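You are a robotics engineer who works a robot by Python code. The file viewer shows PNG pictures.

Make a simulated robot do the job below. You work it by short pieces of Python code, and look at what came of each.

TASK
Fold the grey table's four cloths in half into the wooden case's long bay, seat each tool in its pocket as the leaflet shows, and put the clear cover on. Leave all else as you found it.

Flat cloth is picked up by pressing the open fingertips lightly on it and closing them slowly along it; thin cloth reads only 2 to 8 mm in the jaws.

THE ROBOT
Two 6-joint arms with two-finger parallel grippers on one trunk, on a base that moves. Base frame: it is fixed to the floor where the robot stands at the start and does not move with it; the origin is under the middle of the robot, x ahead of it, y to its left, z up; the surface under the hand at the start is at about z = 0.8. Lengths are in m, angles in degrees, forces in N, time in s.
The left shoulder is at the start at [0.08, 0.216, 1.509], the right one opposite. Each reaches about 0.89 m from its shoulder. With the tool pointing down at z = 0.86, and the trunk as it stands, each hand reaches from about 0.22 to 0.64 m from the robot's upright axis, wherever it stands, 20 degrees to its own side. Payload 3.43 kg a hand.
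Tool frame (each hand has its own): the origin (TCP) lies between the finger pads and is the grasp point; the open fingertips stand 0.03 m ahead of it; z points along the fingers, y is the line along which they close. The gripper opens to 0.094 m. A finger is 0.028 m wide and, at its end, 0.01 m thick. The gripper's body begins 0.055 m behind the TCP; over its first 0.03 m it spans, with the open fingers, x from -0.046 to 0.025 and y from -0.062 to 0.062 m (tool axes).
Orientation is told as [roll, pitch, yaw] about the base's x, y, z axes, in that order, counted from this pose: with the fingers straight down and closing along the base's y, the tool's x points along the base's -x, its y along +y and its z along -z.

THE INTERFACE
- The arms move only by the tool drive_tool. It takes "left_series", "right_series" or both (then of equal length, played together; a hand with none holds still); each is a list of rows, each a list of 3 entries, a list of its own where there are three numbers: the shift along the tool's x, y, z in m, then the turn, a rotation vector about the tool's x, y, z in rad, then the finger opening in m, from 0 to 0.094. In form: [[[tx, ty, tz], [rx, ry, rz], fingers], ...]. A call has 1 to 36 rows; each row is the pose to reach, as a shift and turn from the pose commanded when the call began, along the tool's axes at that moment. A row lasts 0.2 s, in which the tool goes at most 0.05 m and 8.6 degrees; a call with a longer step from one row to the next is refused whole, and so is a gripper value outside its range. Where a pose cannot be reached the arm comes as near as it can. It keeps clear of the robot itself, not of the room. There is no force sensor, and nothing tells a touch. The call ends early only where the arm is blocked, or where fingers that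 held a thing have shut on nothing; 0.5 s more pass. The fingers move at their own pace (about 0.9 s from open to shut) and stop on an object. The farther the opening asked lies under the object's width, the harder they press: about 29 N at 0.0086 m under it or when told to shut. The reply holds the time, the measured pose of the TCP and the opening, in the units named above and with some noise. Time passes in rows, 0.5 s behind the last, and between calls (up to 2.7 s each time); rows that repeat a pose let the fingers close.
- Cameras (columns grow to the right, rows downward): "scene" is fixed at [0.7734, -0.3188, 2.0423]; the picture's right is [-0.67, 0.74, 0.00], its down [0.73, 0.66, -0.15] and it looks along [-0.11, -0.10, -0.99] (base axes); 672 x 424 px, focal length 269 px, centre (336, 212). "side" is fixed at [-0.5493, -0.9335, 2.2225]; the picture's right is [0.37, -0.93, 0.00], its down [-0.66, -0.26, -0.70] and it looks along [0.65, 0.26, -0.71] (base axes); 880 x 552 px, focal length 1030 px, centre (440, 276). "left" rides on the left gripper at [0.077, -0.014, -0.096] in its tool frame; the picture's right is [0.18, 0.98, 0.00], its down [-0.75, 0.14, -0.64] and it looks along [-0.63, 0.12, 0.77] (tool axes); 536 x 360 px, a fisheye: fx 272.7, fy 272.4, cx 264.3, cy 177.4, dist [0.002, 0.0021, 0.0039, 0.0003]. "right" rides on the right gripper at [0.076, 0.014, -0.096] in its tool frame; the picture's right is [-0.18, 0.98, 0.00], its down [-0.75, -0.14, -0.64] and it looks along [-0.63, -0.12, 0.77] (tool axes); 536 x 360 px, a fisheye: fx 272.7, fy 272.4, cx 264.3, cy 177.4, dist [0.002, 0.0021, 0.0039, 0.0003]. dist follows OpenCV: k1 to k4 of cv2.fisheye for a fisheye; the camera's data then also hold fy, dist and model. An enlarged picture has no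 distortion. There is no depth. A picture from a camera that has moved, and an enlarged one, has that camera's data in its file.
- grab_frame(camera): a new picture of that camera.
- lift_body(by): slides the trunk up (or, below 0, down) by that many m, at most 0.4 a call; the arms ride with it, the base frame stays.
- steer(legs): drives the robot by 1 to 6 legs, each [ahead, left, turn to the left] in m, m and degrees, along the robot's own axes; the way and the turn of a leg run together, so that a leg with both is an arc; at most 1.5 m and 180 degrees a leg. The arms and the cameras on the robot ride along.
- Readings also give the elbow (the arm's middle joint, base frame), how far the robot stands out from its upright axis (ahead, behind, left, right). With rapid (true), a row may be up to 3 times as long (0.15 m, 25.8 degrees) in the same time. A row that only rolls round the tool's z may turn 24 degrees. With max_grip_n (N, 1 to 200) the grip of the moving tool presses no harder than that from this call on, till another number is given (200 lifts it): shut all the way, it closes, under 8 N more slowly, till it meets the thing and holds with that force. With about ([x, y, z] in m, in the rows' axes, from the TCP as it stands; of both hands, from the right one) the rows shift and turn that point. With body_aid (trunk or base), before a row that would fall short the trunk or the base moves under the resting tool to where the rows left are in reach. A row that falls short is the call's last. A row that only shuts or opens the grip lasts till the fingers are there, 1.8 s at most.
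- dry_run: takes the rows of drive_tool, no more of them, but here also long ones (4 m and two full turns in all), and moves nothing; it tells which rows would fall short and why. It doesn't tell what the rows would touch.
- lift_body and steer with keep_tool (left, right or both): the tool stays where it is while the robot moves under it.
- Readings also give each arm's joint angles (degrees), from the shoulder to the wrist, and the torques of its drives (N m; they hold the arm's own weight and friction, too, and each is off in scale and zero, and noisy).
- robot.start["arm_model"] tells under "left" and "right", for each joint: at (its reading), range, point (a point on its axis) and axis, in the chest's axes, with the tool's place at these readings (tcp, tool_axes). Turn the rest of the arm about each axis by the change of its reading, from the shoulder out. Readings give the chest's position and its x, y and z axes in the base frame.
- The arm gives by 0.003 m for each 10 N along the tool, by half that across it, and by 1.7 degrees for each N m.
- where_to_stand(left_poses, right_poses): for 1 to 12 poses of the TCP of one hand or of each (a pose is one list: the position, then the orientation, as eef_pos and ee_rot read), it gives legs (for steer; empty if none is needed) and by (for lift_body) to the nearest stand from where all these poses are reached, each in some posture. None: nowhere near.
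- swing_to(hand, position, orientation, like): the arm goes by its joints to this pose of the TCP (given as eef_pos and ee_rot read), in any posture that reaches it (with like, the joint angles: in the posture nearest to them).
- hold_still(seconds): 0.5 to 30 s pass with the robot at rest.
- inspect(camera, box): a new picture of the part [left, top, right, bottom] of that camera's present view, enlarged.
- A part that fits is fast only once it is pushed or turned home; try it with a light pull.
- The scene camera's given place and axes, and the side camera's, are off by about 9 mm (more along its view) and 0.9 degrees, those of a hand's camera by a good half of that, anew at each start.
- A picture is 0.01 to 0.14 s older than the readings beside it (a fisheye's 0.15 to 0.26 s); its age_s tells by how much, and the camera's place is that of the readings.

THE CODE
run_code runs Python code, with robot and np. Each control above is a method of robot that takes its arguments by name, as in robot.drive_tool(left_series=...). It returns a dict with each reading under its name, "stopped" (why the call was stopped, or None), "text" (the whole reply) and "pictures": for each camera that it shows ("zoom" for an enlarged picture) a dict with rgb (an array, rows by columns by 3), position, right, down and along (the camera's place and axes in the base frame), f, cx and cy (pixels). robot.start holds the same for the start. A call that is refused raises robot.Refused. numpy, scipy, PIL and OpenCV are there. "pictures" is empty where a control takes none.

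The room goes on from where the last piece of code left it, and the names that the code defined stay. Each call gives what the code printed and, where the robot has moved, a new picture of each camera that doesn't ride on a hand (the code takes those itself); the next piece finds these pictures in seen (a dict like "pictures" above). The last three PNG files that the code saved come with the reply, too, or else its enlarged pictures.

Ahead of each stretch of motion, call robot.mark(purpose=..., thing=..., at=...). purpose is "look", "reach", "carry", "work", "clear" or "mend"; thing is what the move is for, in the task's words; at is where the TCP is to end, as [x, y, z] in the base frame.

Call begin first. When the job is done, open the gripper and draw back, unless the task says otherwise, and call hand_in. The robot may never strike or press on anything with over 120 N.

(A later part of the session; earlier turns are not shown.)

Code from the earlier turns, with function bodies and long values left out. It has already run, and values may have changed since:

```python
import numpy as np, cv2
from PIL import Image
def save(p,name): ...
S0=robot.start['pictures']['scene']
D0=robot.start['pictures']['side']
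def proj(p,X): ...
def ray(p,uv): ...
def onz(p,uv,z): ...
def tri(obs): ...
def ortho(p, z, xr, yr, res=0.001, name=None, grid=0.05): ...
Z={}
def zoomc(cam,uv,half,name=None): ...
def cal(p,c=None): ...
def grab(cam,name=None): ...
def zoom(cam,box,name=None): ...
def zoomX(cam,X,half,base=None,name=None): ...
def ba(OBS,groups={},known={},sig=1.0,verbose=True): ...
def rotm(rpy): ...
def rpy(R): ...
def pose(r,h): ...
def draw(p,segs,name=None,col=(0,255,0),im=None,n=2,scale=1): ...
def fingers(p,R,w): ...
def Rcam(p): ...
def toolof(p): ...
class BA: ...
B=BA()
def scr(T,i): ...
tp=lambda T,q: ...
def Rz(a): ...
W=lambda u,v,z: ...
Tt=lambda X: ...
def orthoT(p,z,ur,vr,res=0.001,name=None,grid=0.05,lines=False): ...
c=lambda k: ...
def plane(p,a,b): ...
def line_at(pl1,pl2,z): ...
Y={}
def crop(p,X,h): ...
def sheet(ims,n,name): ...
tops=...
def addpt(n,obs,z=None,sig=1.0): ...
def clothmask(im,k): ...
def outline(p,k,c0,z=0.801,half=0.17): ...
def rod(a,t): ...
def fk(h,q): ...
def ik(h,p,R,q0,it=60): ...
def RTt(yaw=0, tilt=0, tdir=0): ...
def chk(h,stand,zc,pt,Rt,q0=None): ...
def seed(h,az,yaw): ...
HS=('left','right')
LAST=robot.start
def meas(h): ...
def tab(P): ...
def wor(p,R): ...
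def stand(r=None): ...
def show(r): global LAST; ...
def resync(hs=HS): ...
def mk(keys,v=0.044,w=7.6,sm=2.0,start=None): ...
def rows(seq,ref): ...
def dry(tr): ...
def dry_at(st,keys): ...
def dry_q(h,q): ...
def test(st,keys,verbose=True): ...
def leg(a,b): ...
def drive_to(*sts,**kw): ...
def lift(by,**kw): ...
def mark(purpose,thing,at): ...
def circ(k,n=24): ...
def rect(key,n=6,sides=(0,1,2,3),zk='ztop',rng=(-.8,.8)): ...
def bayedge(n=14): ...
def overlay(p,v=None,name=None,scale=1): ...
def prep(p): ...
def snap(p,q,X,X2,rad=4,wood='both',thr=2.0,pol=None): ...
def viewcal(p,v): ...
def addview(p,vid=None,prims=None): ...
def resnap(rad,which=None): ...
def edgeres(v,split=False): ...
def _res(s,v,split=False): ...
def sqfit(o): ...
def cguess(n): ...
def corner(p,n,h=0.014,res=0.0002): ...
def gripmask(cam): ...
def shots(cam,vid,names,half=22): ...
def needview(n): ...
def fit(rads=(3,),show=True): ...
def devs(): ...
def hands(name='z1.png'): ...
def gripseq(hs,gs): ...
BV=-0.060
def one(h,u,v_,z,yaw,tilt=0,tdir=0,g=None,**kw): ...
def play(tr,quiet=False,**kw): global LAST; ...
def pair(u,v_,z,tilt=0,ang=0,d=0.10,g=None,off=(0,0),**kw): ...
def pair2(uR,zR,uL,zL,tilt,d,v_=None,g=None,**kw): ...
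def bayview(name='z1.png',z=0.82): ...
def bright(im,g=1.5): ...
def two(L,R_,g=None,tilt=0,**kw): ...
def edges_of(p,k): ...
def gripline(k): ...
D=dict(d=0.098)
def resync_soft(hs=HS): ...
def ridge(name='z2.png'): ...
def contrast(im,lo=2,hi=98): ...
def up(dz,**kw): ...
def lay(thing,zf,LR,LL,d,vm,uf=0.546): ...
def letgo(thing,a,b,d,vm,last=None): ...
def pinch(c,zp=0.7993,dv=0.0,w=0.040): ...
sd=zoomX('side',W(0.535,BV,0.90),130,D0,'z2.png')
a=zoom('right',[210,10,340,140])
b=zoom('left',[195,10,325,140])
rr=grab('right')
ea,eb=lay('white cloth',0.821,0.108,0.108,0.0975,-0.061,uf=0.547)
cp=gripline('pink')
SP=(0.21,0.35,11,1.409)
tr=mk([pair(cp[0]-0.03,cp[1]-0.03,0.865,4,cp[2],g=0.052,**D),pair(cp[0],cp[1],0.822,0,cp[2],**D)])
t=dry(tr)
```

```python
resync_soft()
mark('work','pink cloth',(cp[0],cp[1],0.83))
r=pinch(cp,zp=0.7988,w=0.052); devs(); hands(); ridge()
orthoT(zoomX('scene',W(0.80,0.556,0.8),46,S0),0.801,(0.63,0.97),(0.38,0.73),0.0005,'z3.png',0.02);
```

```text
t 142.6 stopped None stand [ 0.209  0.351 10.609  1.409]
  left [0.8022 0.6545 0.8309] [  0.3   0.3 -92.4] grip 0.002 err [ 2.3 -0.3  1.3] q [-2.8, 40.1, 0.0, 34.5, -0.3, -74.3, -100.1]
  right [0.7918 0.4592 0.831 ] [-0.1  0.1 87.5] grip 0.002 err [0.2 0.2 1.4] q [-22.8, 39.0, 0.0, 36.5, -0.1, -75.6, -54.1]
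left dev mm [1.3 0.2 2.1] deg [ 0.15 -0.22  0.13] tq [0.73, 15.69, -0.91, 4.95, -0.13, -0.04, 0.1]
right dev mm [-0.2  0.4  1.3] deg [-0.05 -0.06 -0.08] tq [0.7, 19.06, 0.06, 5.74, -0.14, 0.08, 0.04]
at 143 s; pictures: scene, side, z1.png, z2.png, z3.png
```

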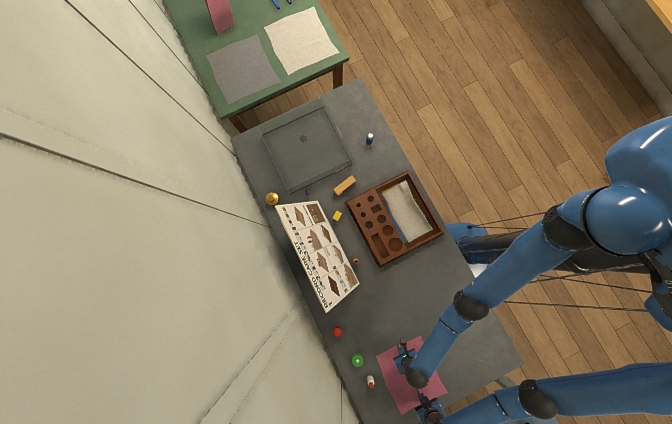

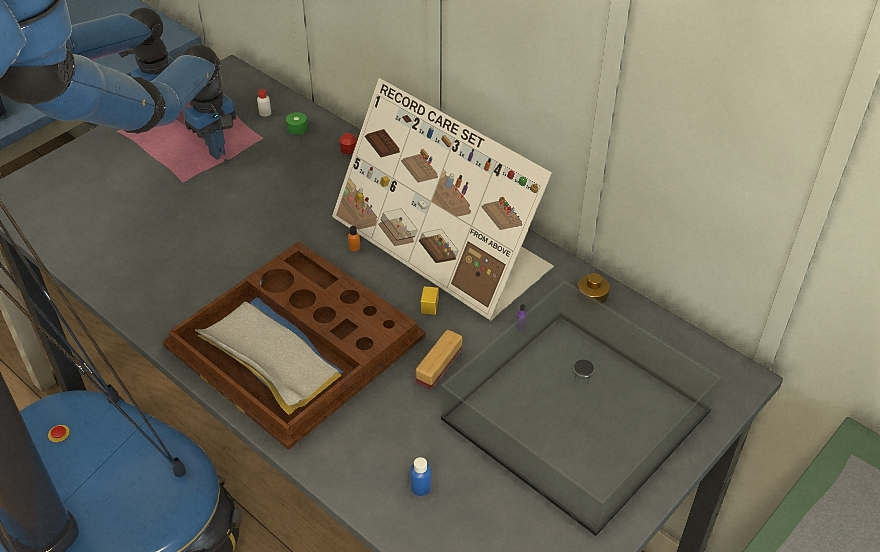

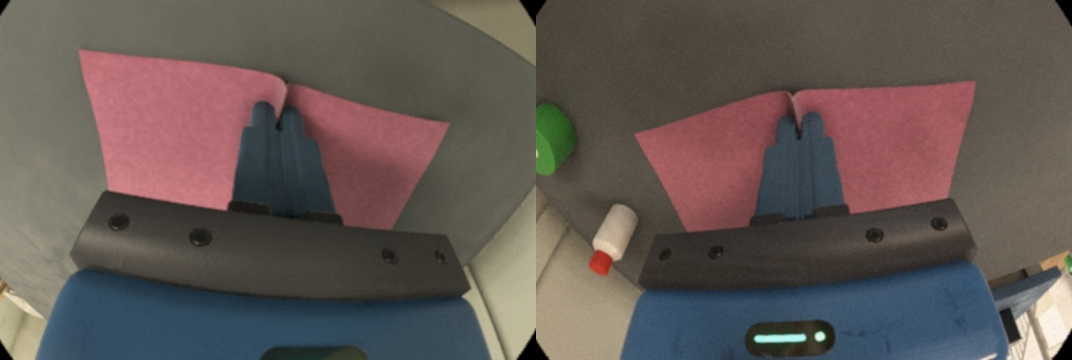

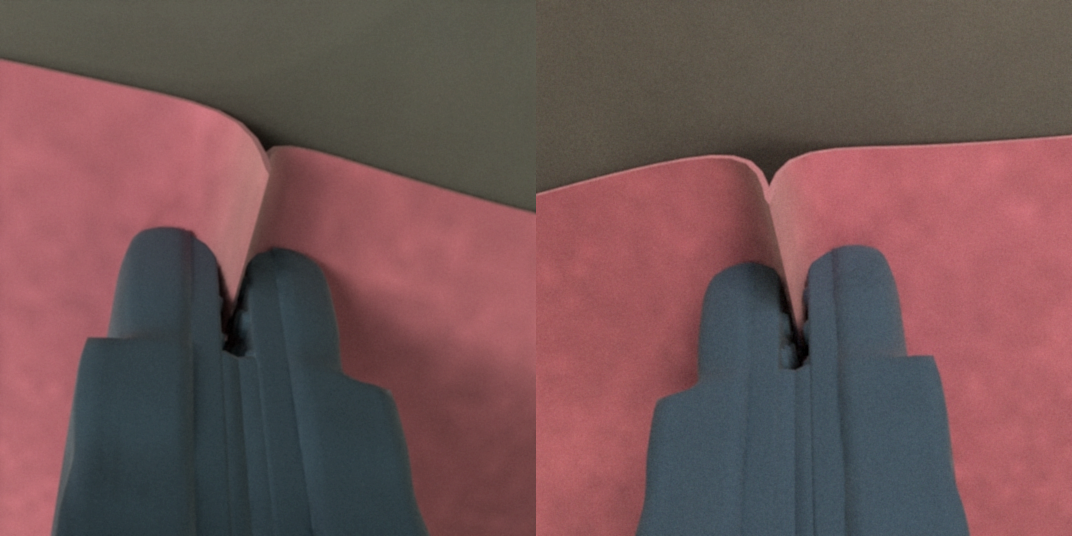

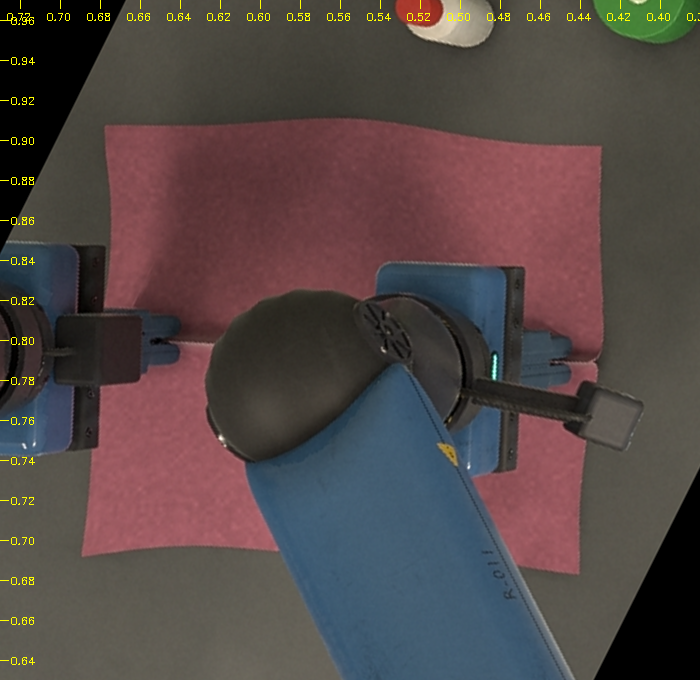

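```python
SB2=(0.0,0.0,0,1.409)
test(SB2,[pair(.535,-.06,.97,20),pair(.44,-.06,.845,40),pair(.42,-.06,.87,40),pair(.44,-.06,.91,25)])
s=stand(); A=Rz(np.radians(s[2])); e=np.array([s[0],s[1],0])+A@np.array([0.535,-0.06,0])
mark('carry','pink cloth',(0.535,BV,0.995))
tr=mk([up(0.007,n=3),pair(cp[0],cp[1],0.89,0,cp[2],v=0.018,**D),pair(cp[0]-0.004,cp[1],0.945,6,cp[2],v=0.025,**D),pair(0.775,0.51,0.972,14,2,v=0.03,**D),pair(e[0],e[1],0.972,20,s[2],v=0.03,**D)],sm=2.5)
t=dry(tr); assert 'every' in t,t
r=play(tr)
drive_to(SB2)
hands(); sd=zoomX('side',W(0.535,BV,0.90),130,D0,'z2.png')
a=zoom('right',[210,10,340,140]); b=zoom('left',[195,10,325,140]); sheet([b['rgb'],a['rgb']],2,'z3.png')
```

```text
(0.0, 0.0, 0, 1.409) every row is in reach
    [([-25, 13, 106, -9, -101, -68], 0.0), ([-8, 8, 113, -3, -102, -83], 0.0)]
    [([-40, -13, 106, -28, -63, -44], 0.0), ([-15, -22, 112, -12, -52, -71], 0.0)]
    [([-43, -16, 112, -28, -68, -43], 0.0), ([-16, -25, 119, -13, -56, -70], 0.0)]
    [([-34, -5, 116, -14, -90, -59], 0.0), ([-12, -13, 123, -5, -86, -79], 0.0)]
t 146.9 stopped None stand [ 0.21   0.352 10.622  1.409]
  left [0.7192 0.4847 0.9989] [ 20.    0.  -79.6] grip 0.002 err [ 1.3 -0.5 -1.3] q [-25.5, 13.6, 0.0, 106.3, -8.6, -101.5, -67.9]
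  right [0.7546 0.2933 1.0002] [-19.9   0.4 100.5] grip 0.002 err [0.6 0.8 0. ] q [-9.0, 8.6, 0.0, 113.5, -3.5, -102.4, -82.3]
t 150.4 stopped None stand [ 0.002  0.007 -0.486  1.409]
  left [0.5271 0.0401 0.9993] [ 20.    0.  -90.7] grip 0.002 err [ 0.8 -0.5 -0.6] q [-25.4, 13.7, 0.0, 106.3, -8.5, -101.5, -67.9]
  right [ 0.5249 -0.1545  1.0009] [-20.1   0.1  89.4] grip 0.002 err [ 0.4 -0.2  0.3] q [-8.9, 8.5, 0.0, 113.6, -3.3, -102.3, -82.2]
at 150 s; pictures: scene, side, z1.png, z2.png, z3.png
```

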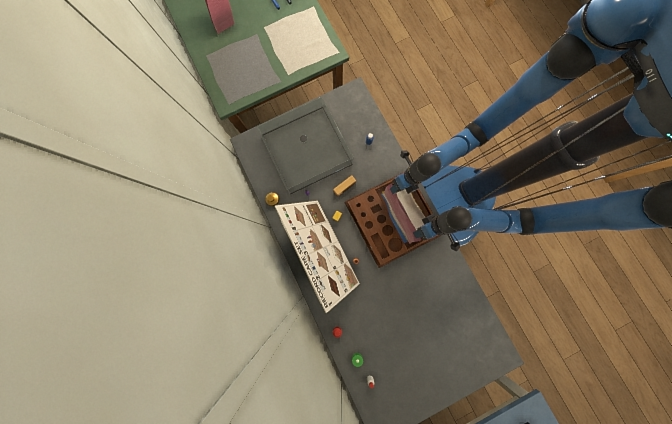

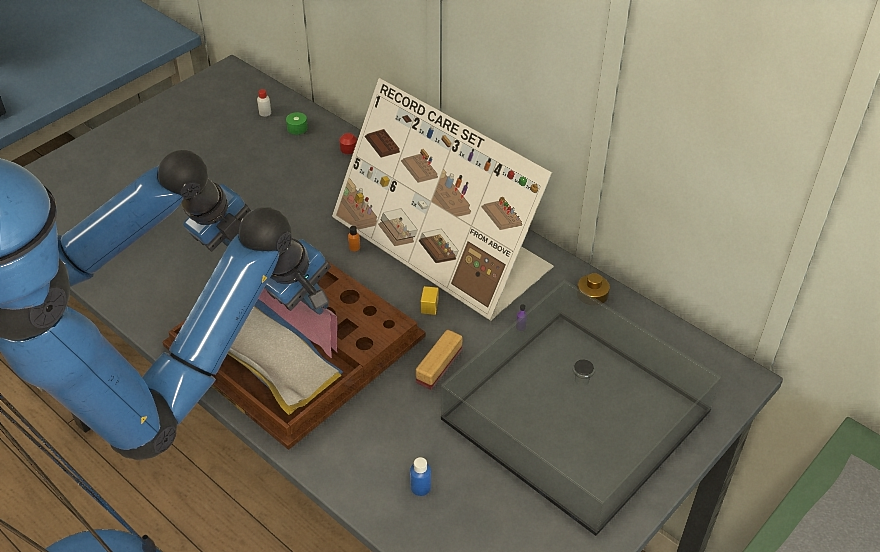

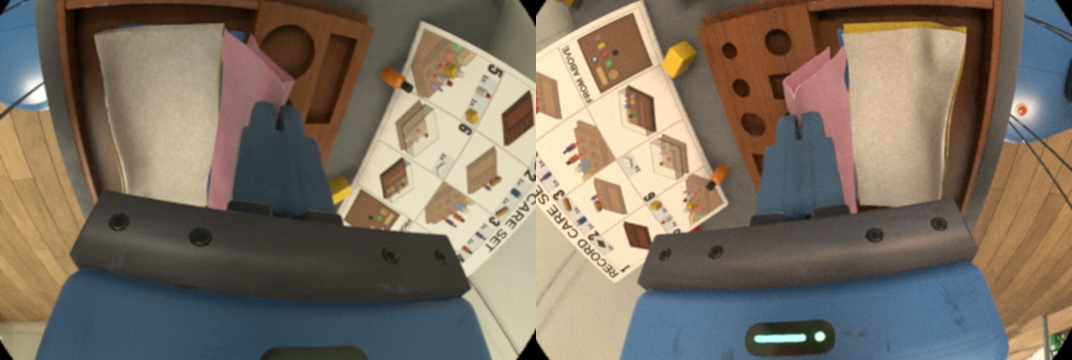

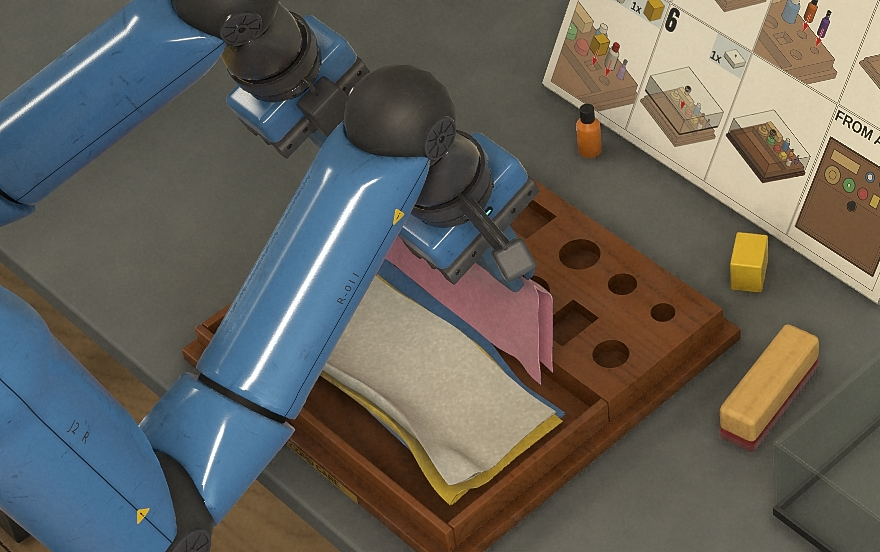

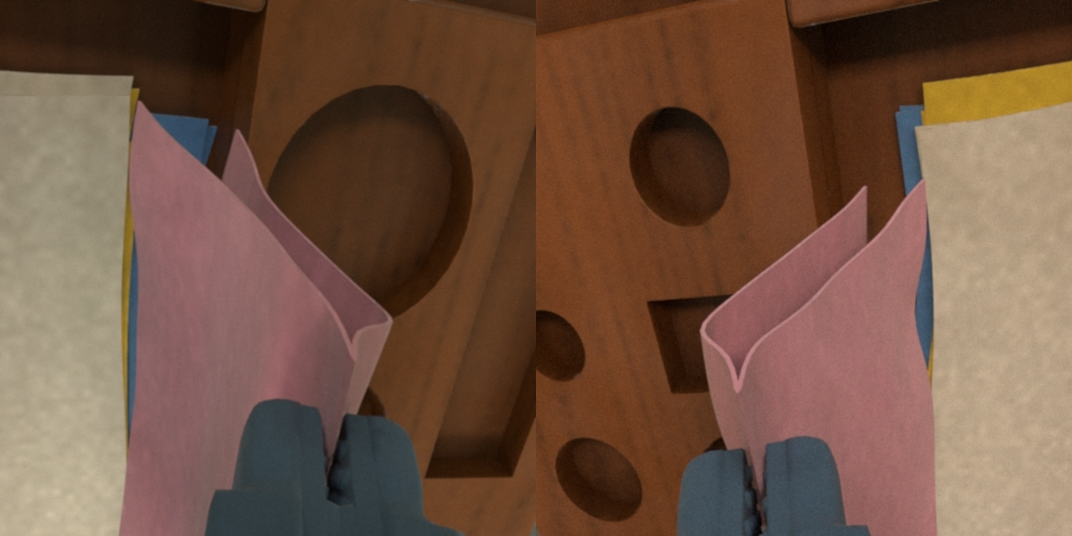

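```python
rr=grab('right'); ll=grab('left')
for n,o in[('nearR',[(a,(923-536,181)),(sd,(540,384))]),('farR',[(a,(865-536,187)),(sd,(552,372))]),('wh corner',[(a,(916-536,127)),(sd,(556,412))]),('wh fold',[(rr,(966-536,28)),(sd,(450,485))])]:
    X,res=tri([(cal(p),uv) for p,uv in o]); print(n,np.round(Tt(X),4),res)
resync()
ea,eb=lay('pink cloth',0.825,0.108,0.108,0.098,-0.061,uf=0.551)
hands('z1.png'); bayview('z2.png');
```

```text
nearR [ 0.5295 -0.1776  0.8634] [array([0.2, 0.1]), array([ 0.1, -0. ])]
farR [ 0.542  -0.179   0.8685] [array([0.5, 0.2]), array([ 0.2, -0. ])]
wh corner [ 0.5404 -0.1805  0.8203] [array([0.2, 0.1]), array([ 0.1, -0. ])]
wh fold [ 0.4219 -0.1899  0.8455] [array([1.3, 1.9]), array([2.4, 0.6])]
t 153.9 stopped None stand [ 0.002  0.008 -0.481  1.409]
  left [0.4271 0.0376 0.867 ] [ 39.8  -0.1 -90.1] grip 0.002 err [ 1.4  0.6 -1. ] q [-40.6, -11.8, 0.0, 104.5, -27.9, -63.4, -42.9]
  right [ 0.427  -0.1585  0.8682] [-39.9  -0.1  89.9] grip 0.002 err [1.3 0.5 0.2] q [-13.5, -21.3, 0.0, 112.2, -10.6, -52.1, -73.3]
at 154 s; pictures: scene, side, z1.png, z2.png
```

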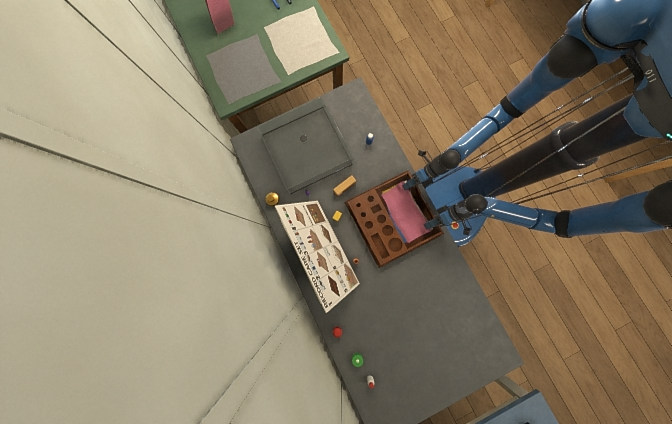

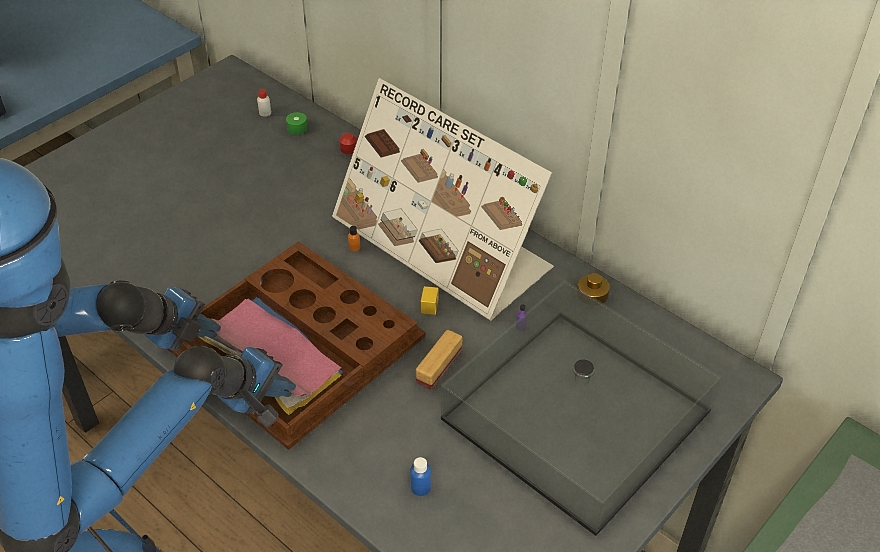

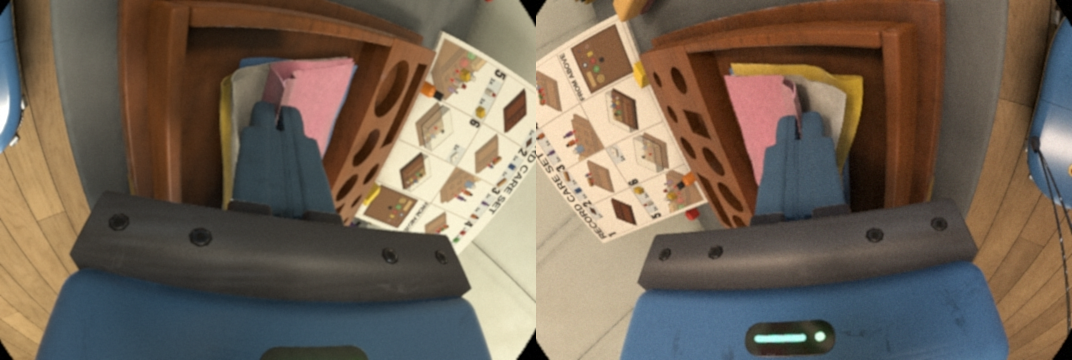

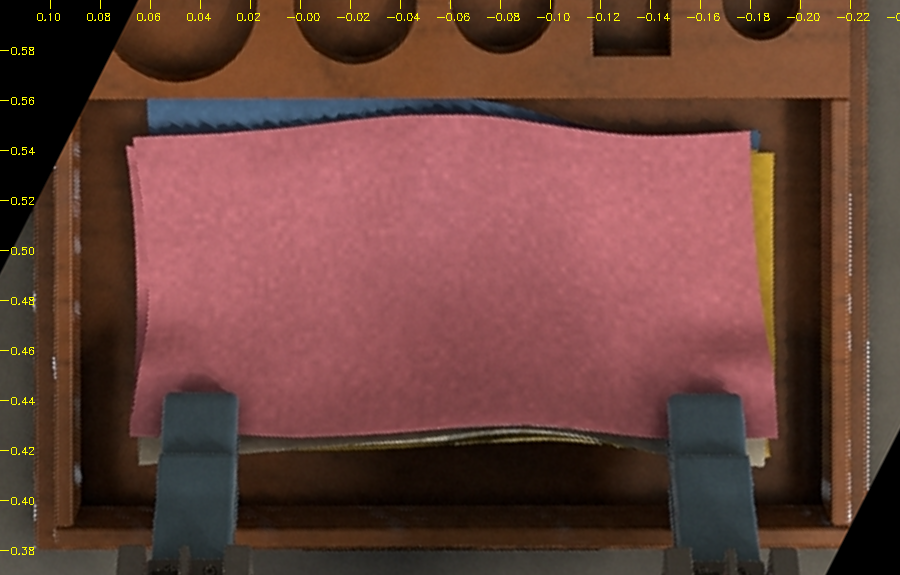

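```python
letgo('pink cloth',ea,eb,0.098,-0.061,pair2(0.435,0.905,0.435,0.905,20,0.098,-0.061,g=0.018,v=0.03))
Hb=hands('z1.png'); sd=zoomX('side',W(0.47,-0.06,0.83),90,D0); Image.fromarray(bright(sd['rgb'],1.3)).save('z2.png'); bayview('z3.png');
```

```text
t 156.6 stopped None stand [ 0.002  0.008 -0.486  1.409]
  left [0.4259 0.037  0.9322] [ 20.   -0.1 -90.3] grip 0.0179 err [ 1.2  0.  -1. ] q [-33.8, -2.8, 0.0, 113.9, -11.0, -94.1, -58.4]
  right [ 0.4255 -0.159   0.9337] [-20.2   0.1  90.1] grip 0.0179 err [0.7 0.  0.5] q [-10.7, -10.7, 0.0, 121.8, -3.6, -91.3, -80.6]
at 157 s; pictures: scene, side, z1.png, z2.png, z3.png
```

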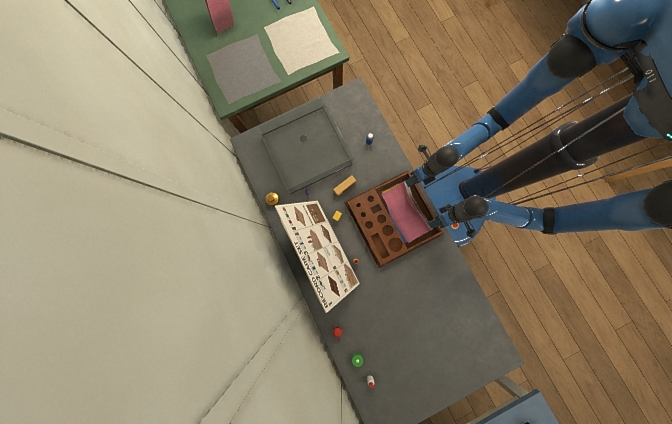

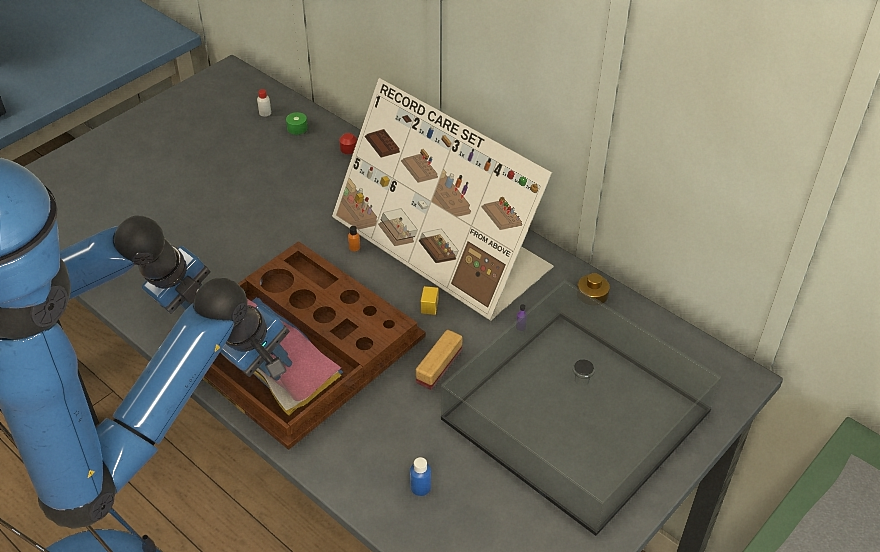

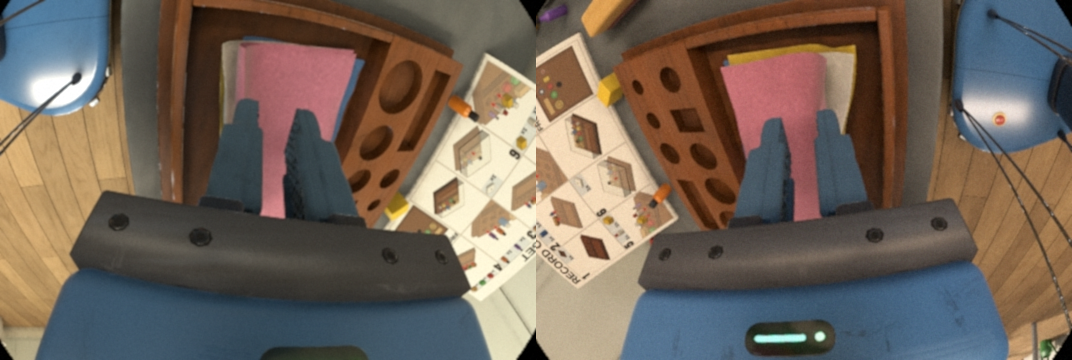

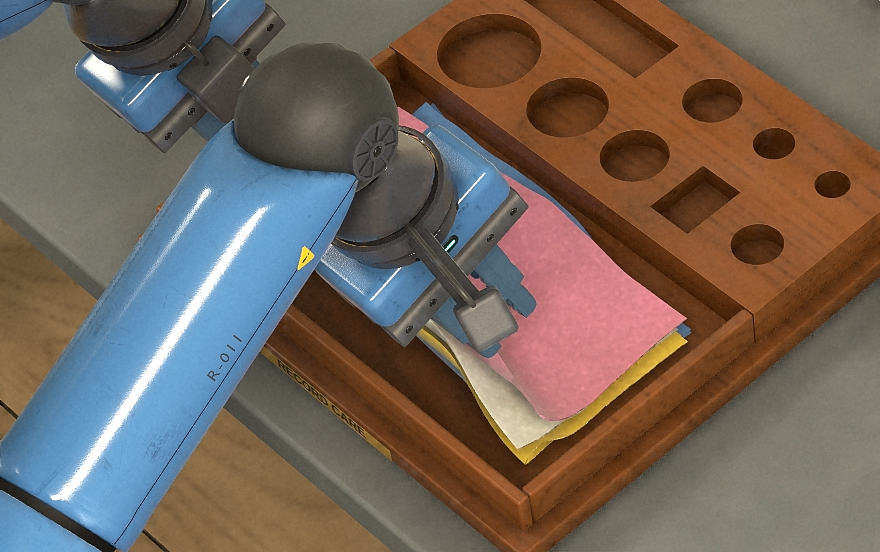

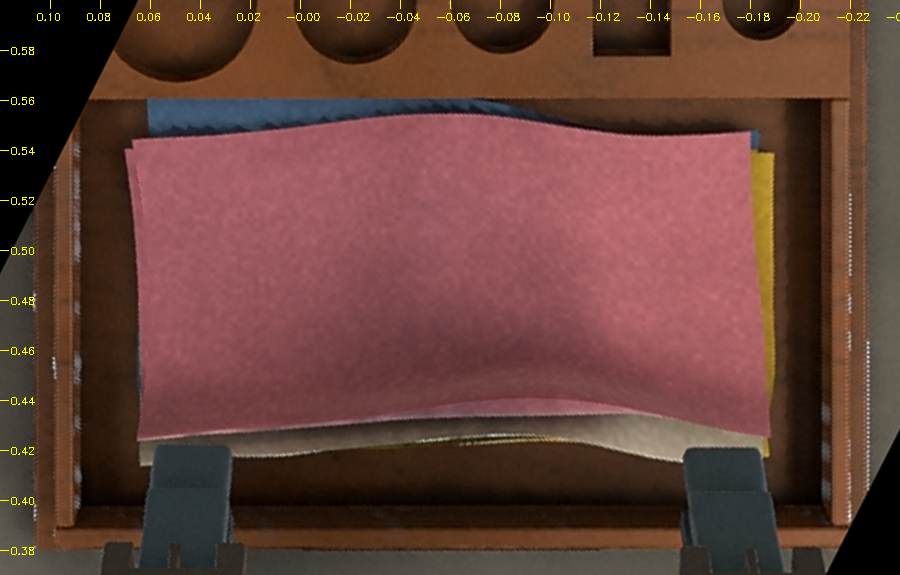

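```python
a=zoom('left',[205,25,300,120]); b=zoom('right',[250,35,335,125]); sheet([bright(a['rgb'],1.3),bright(b['rgb'],1.4)],2,'z1.png')
sc=zoomX('scene',W(0.45,-0.06,0.85),36,S0,'z2.png'); sd2=zoomX('side',W(0.44,-0.17,0.85),35,D0); Image.fromarray(bright(sd2['rgb'],1.4)).save('z3.png')
```

```text
at 157 s; pictures: z1.png, z2.png, z3.png
```

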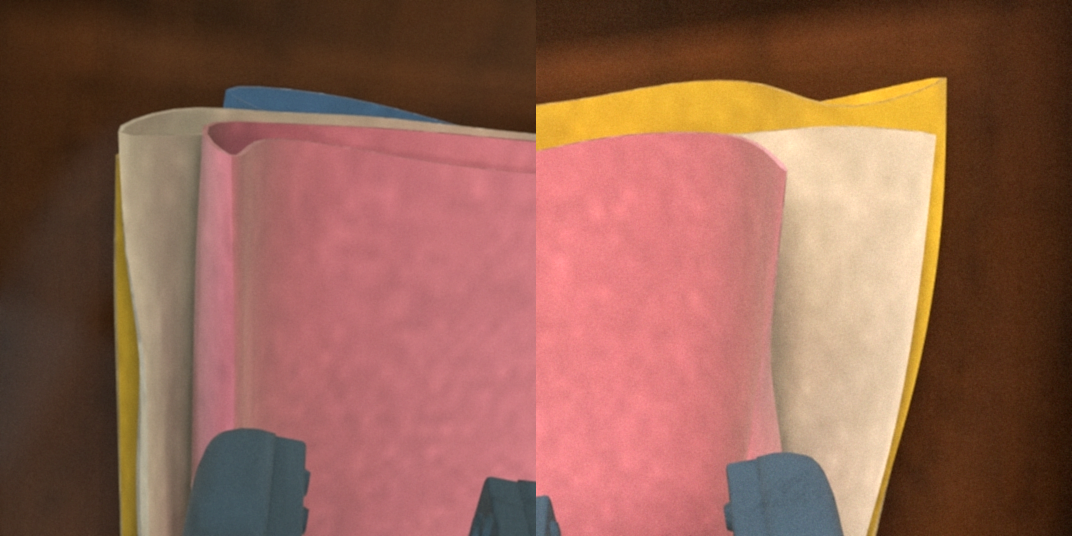

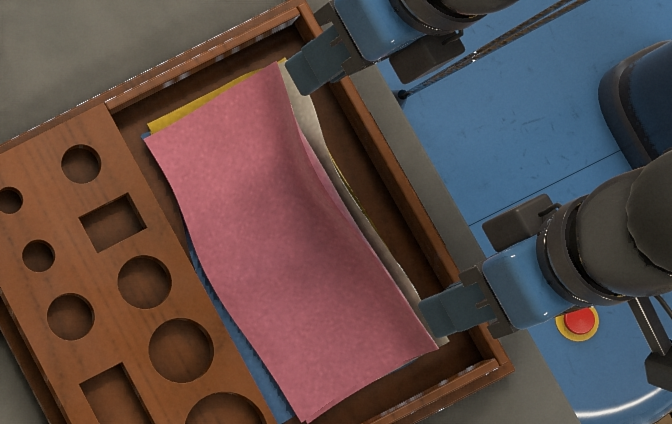

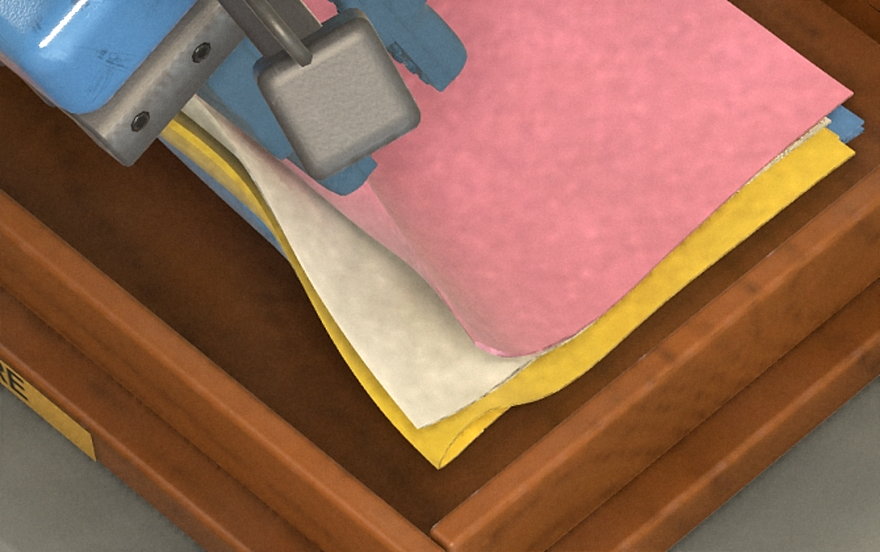

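```python
def four(u,z,g=0.06,dv=0.071,**kw):
    k=dict(kw); k.update(one('left',u,BV+dv,z,0,0,0,g)); k.update(one('right',u,BV-dv,z,0,0,0,g)); return k
resync_soft()
mark('work','folded cloths',(0.43,BV,0.855))
keys=[four(0.47,0.885,dv=0.085),four(0.468,0.856,v=0.02),four(0.446,0.846,v=0.012),four(0.433,0.834,v=0.008),four(0.431,0.8245,v=0.005),four(0.431,0.8245,n=2)]
tr=mk(keys,sm=1.5); t=dry(tr); print(len(tr['left']),t); assert 'every' in t,t
r=play(tr); devs(); hands(); sd=zoomX('side',W(0.47,-0.06,0.83),90,D0); Image.fromarray(bright(sd['rgb'],1.3)).save('z2.png')
```

```text
24 every row is in reach
t 161.4 stopped None stand [ 0.002  0.008 -0.481  1.409]
  left [0.4316 0.0112 0.8536] [ 0.6 -0.1  0.2] grip 0.0597 err [ 0.6  0.2 -0.9] q [-31.1, 8.2, 0.0, 89.1, -0.6, -97.4, 31.7]
  right [ 0.4313 -0.1308  0.8547] [-0.2  0.  -0.1] grip 0.0597 err [0.3 0.2 0.2] q [-13.0, 0.5, 0.0, 98.4, -0.1, -99.0, 12.6]
left dev mm [ 0.4  0.5 -0.2] deg [ 0.51 -0.17  0.25] tq [-0.11, 9.97, -0.94, 6.75, -0.05, -0.05, 0.22]
right dev mm [0.3 0.4 0.1] deg [-0.19 -0.   -0.18] tq [0.12, 9.41, 0.09, 6.63, -0.04, -0.17, 0.05]
at 161 s; pictures: scene, side, z1.png, z2.png
```

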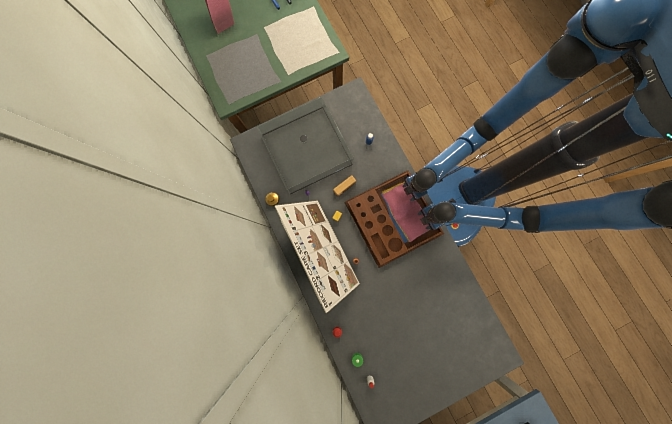

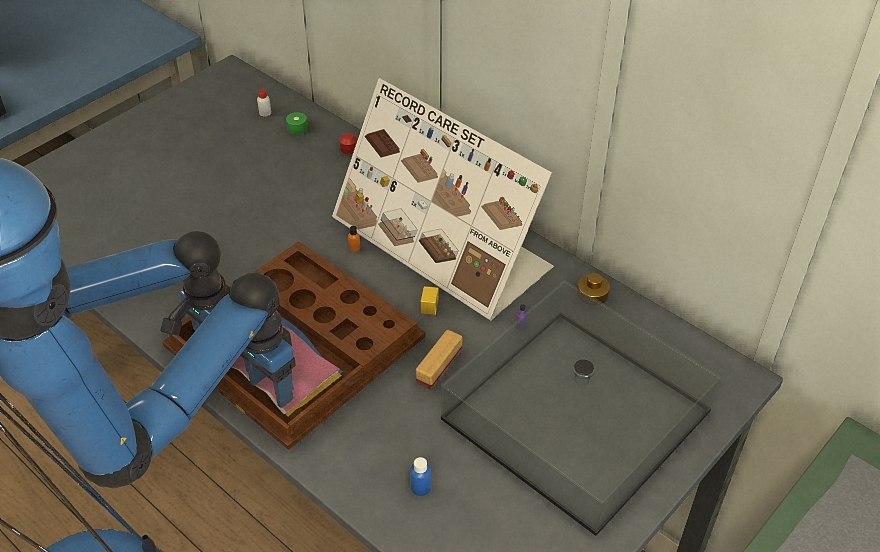

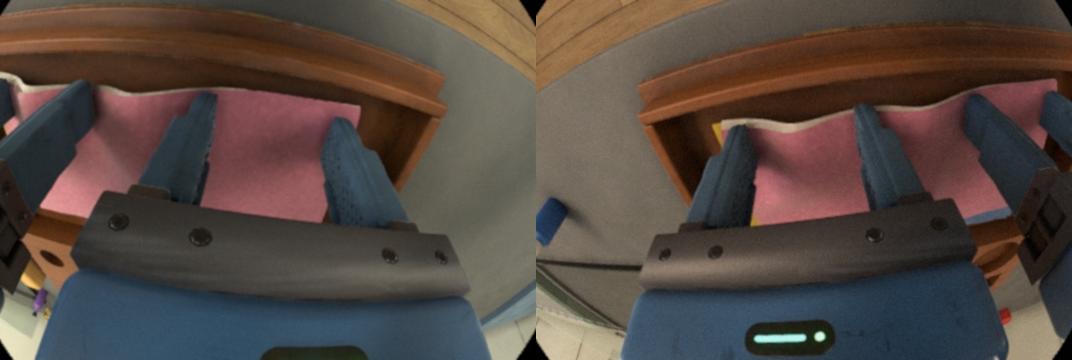

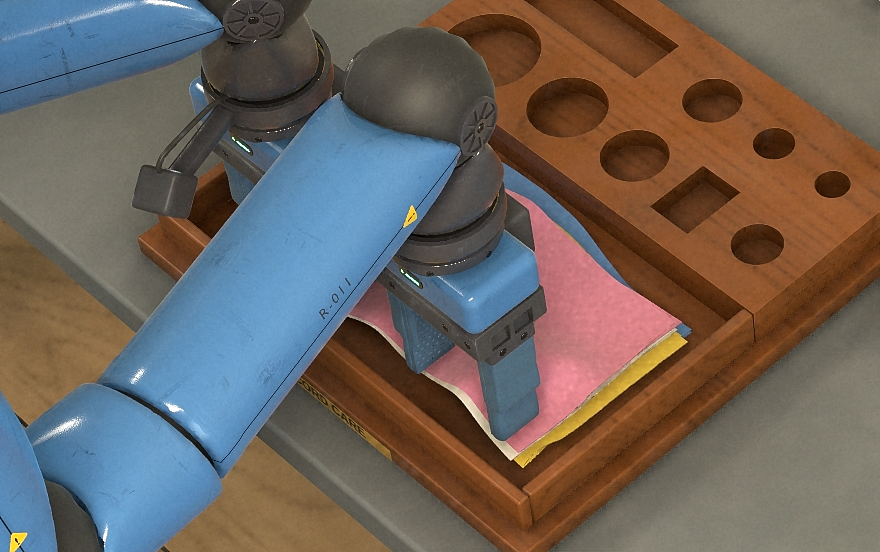

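```python
tr=mk([four(0.431,0.8203,n=1.5),four(0.431,0.8203,n=2)],sm=1.0); r=play(tr); devs()
mark('clear','folded cloths',(0.45,BV,0.93))
tr=mk([four(0.431,0.84,v=0.012),four(0.45,0.90,dv=0.09,v=0.035)],sm=1.5); r=play(tr)
hands(); sd=zoomX('side',W(0.47,-0.06,0.83),90,D0); Image.fromarray(bright(sd['rgb'],1.3)).save('z2.png'); bayview('z3.png');
```

```text
t 162.5 stopped None stand [ 0.002  0.008 -0.481  1.409]
  left [0.4317 0.011  0.8501] [ 0.5 -0.2  0.2] grip 0.0597 err [ 0.7 -0.  -0.2] q [-31.1, 8.2, 0.0, 88.4, -0.5, -96.7, 31.7]
  right [ 0.4322 -0.1304  0.8519] [-0.  -0.1 -0.1] grip 0.0597 err [1.2 0.6 1.6] q [-13.0, 0.6, 0.0, 97.9, -0.1, -98.3, 12.6]
left dev mm [0.5 0.3 0.5] deg [ 0.41 -0.27  0.25] tq [-0.53, 8.98, -0.33, 6.3, -0.12, -0.11, 0.19]
right dev mm [1.4 1.  1.6] deg [-0.07 -0.2  -0.18] tq [0.34, 7.01, 0.03, 5.91, -0.09, -0.28, 0.03]
t 164.1 stopped None stand [ 0.002  0.008 -0.481  1.409]
  left [0.4511 0.0296 0.9298] [ 0.6 -0.1  0.2] grip 0.0597 err [ 1.1 -0.4 -0.2] q [-27.6, 10.9, 0.0, 99.3, -0.6, -110.3, 28.0]
  right [ 0.4504 -0.15    0.93  ] [-0.2  0.1 -0.1] grip 0.0597 err [0.4 0.  0. ] q [-9.5, 4.7, 0.0, 107.2, -0.2, -112.0, 9.1]
at 164 s; pictures: scene, side, z1.png, z2.png, z3.png
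```

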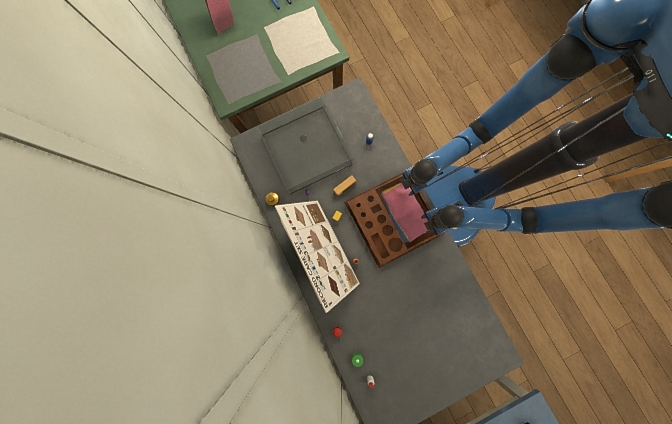

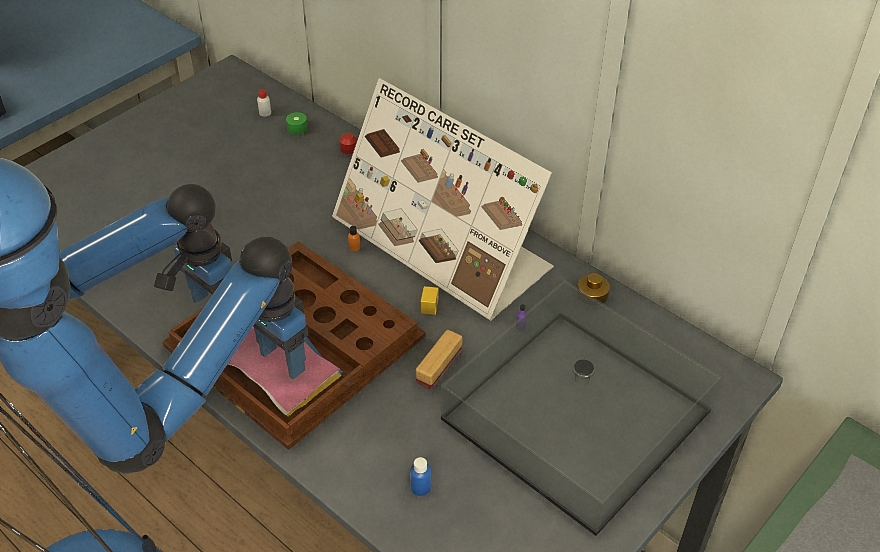

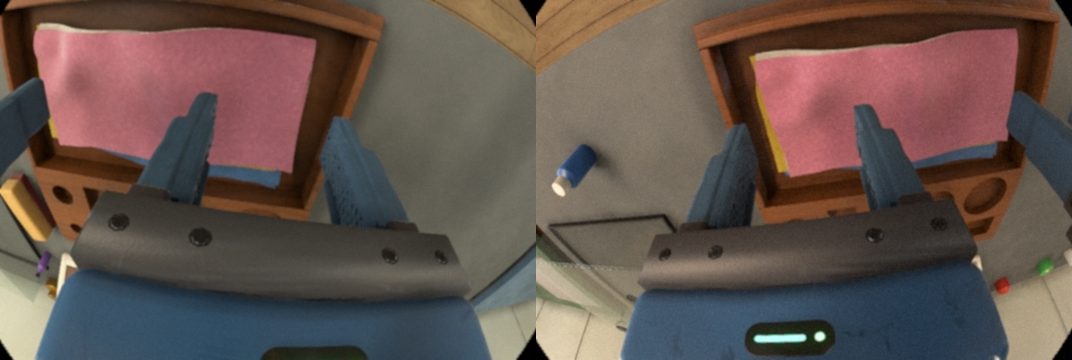

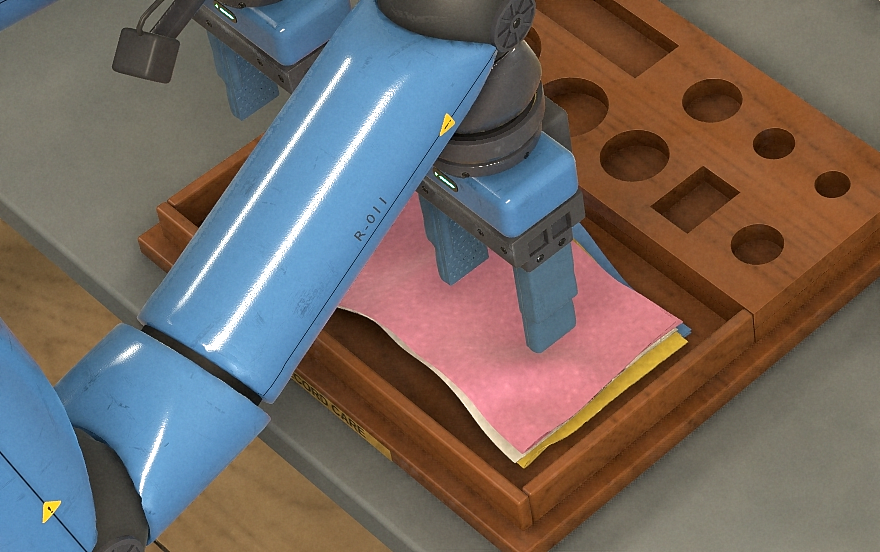

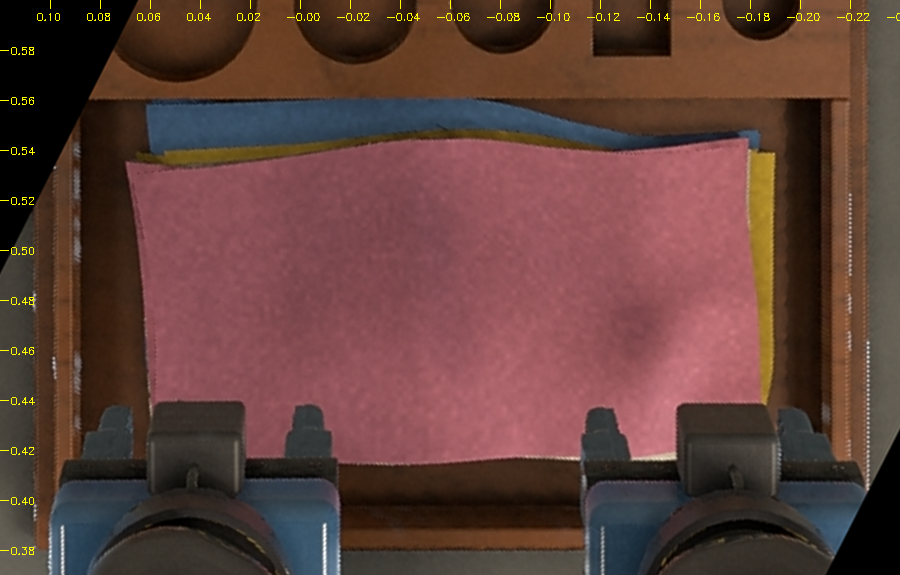

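```python
ll=grab('left'); rr=grab('right')
for n,a_,b_ in[('foldL',(315,40),(1017-536,29)),('foldR',(38,30),(756-536,60)),('freeL',(293,172),(1008-536,141)),('freeR',(59,145),(790-536,176))]:
    X,res=tri([(cal(ll),a_),(cal(rr),b_)]); print(n,np.round(Tt(X),4),res)
Z['st_sc']=zoom('scene',[400,40,672,260],'z1.png'); Z['st_sd']=zoom('side',[0,400,240,552],'z2.png'); Z['st_r']=zoom('right',[330,0,536,70],'z3.png')
print(LAST['stands out'])
```

```text
foldL [0.4119 0.0572 0.8186] [array([ 0.4, -1.3]), array([-0.1,  1.1])]
foldR [ 0.4216 -0.1817  0.822 ] [array([ 0.2, -1.3]), array([0.2, 1.5])]
freeL [0.5377 0.0718 0.8212] [array([ 0.1, -0.5]), array([0. , 0.4])]
freeR [ 0.5449 -0.1794  0.8226] [array([ 0.3, -1.8]), array([0.3, 1.9])]
[0.5, 0.39, 0.37, 0.35]
at 164 s; pictures: z1.png, z2.png, z3.png
```

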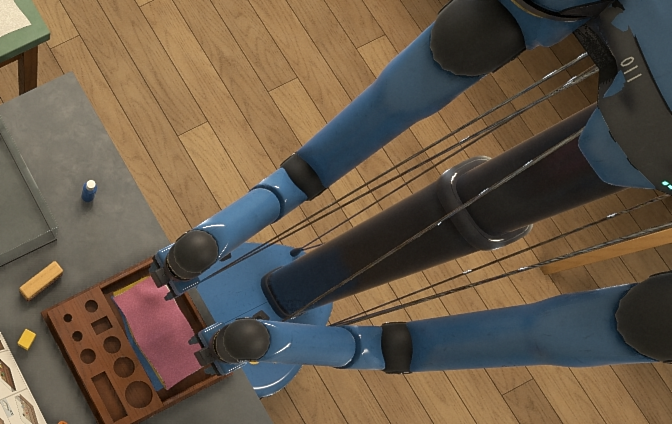

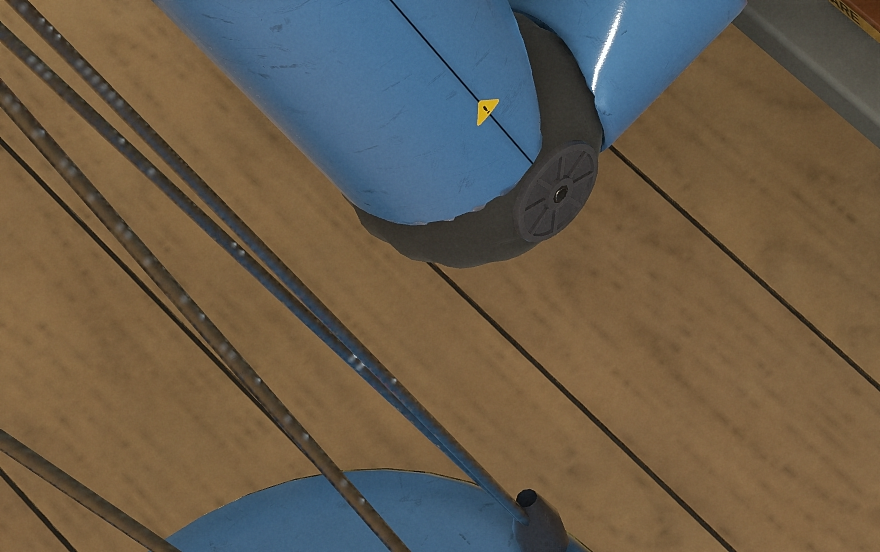

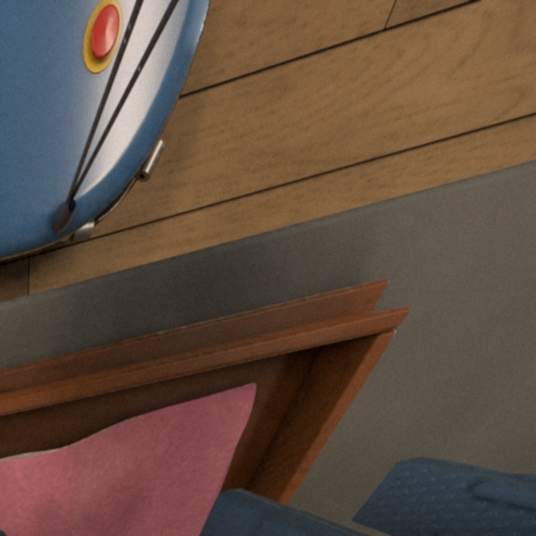

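```python
s0=stand()
def torob(X): return Rz(-np.radians(s0[2]))@(Tt(X)-[s0[0],s0[1],0])
SD=[((520,510),(35,0)),((515,518),(0,23))]; RC=[((72,200),(140,0)),((72,200),(176,0))]; SC=[((290,316),(580,142)),((345,323),(672,229)),((330,326),(672,198))]
for i,a_ in enumerate(SD):
  for j,b_ in enumerate(RC):
    pa,pb=plane(c('st_sd'),*a_),plane(c('st_r'),*b_); L=[line_at(pa,pb,z) for z in(0.33,0.78,1.1)]
    print(i,j,[np.round(torob(x),3).tolist() for x in L],[round(float(plane(c('st_sc'),*k)[0]@L[1]-plane(c('st_sc'),*k)[1]),3) for k in SC])
for k in tops: print(k,np.round(Tt(B.v['t_'+k]),4))
print('knob',Tt(B.v['knob']))
Y['yellow2']=zoomX('scene',W(0.775,-0.185,0.815),20,S0); Y['brush2']=zoomX('scene',W(0.678,-0.295,0.815),20,S0)
a=orthoT(Y['yellow2'],0.83,(0.735,0.815),(-0.225,-0.145),0.00015,None,0.01); b=orthoT(Y['brush2'],0.832,(0.61,0.75),(-0.34,-0.25),0.00025,None,0.01); sheet([a,b],2,'z1.png')
p=Y['yellow','side']
for uv in[(80,614),(216,627),(190,771),(51,752)]:
    print(np.round(Tt(onz(cal(p),np.array([uv[0],uv[1]-600.]),0.83)),4))
for uv in[(53,862),(187,877)]: print('bottom',np.round(Tt(onz(cal(p),np.array([uv[0],uv[1]-600.]),0.8005)),4))
```

```text
0 0 [[0.213, 0.105, 0.33], [0.124, 0.031, 0.78], [0.06, -0.022, 1.1]] [-0.011, -0.075, -0.075]
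0 1 [[0.213, 0.107, 0.33], [0.125, 0.099, 0.78], [0.062, 0.094, 1.1]] [0.057, -0.007, -0.006]
1 0 [[0.208, 0.107, 0.33], [0.112, 0.036, 0.78], [0.044, -0.015, 1.1]] [-0.005, -0.072, -0.071]
1 1 [[0.208, 0.112, 0.33], [0.11, 0.111, 0.78], [0.041, 0.111, 1.1]] [0.07, 0.002, 0.004]
blue [ 0.4731 -0.4375  0.8701]
purple [ 0.8467 -0.3409  0.8573]
orange [0.7889 0.0345 0.8525]
red [0.9976 0.2643 0.8347]
green [0.9709 0.4011 0.8273]
brass [ 1.0039 -0.3876  0.8422]
white [0.9602 0.4974 0.8593]
knob [ 0.75600019 -0.53567537  0.92949983]
[ 0.7826 -0.158   0.83  ]
[ 0.7985 -0.1808  0.83  ]
[ 0.7656 -0.2037  0.83  ]
[ 0.7508 -0.1796  0.83  ]
bottom [ 0.7487 -0.1817  0.8005]
bottom [ 0.7639 -0.2044  0.8005]
at 164 s; pictures: z1.png
```

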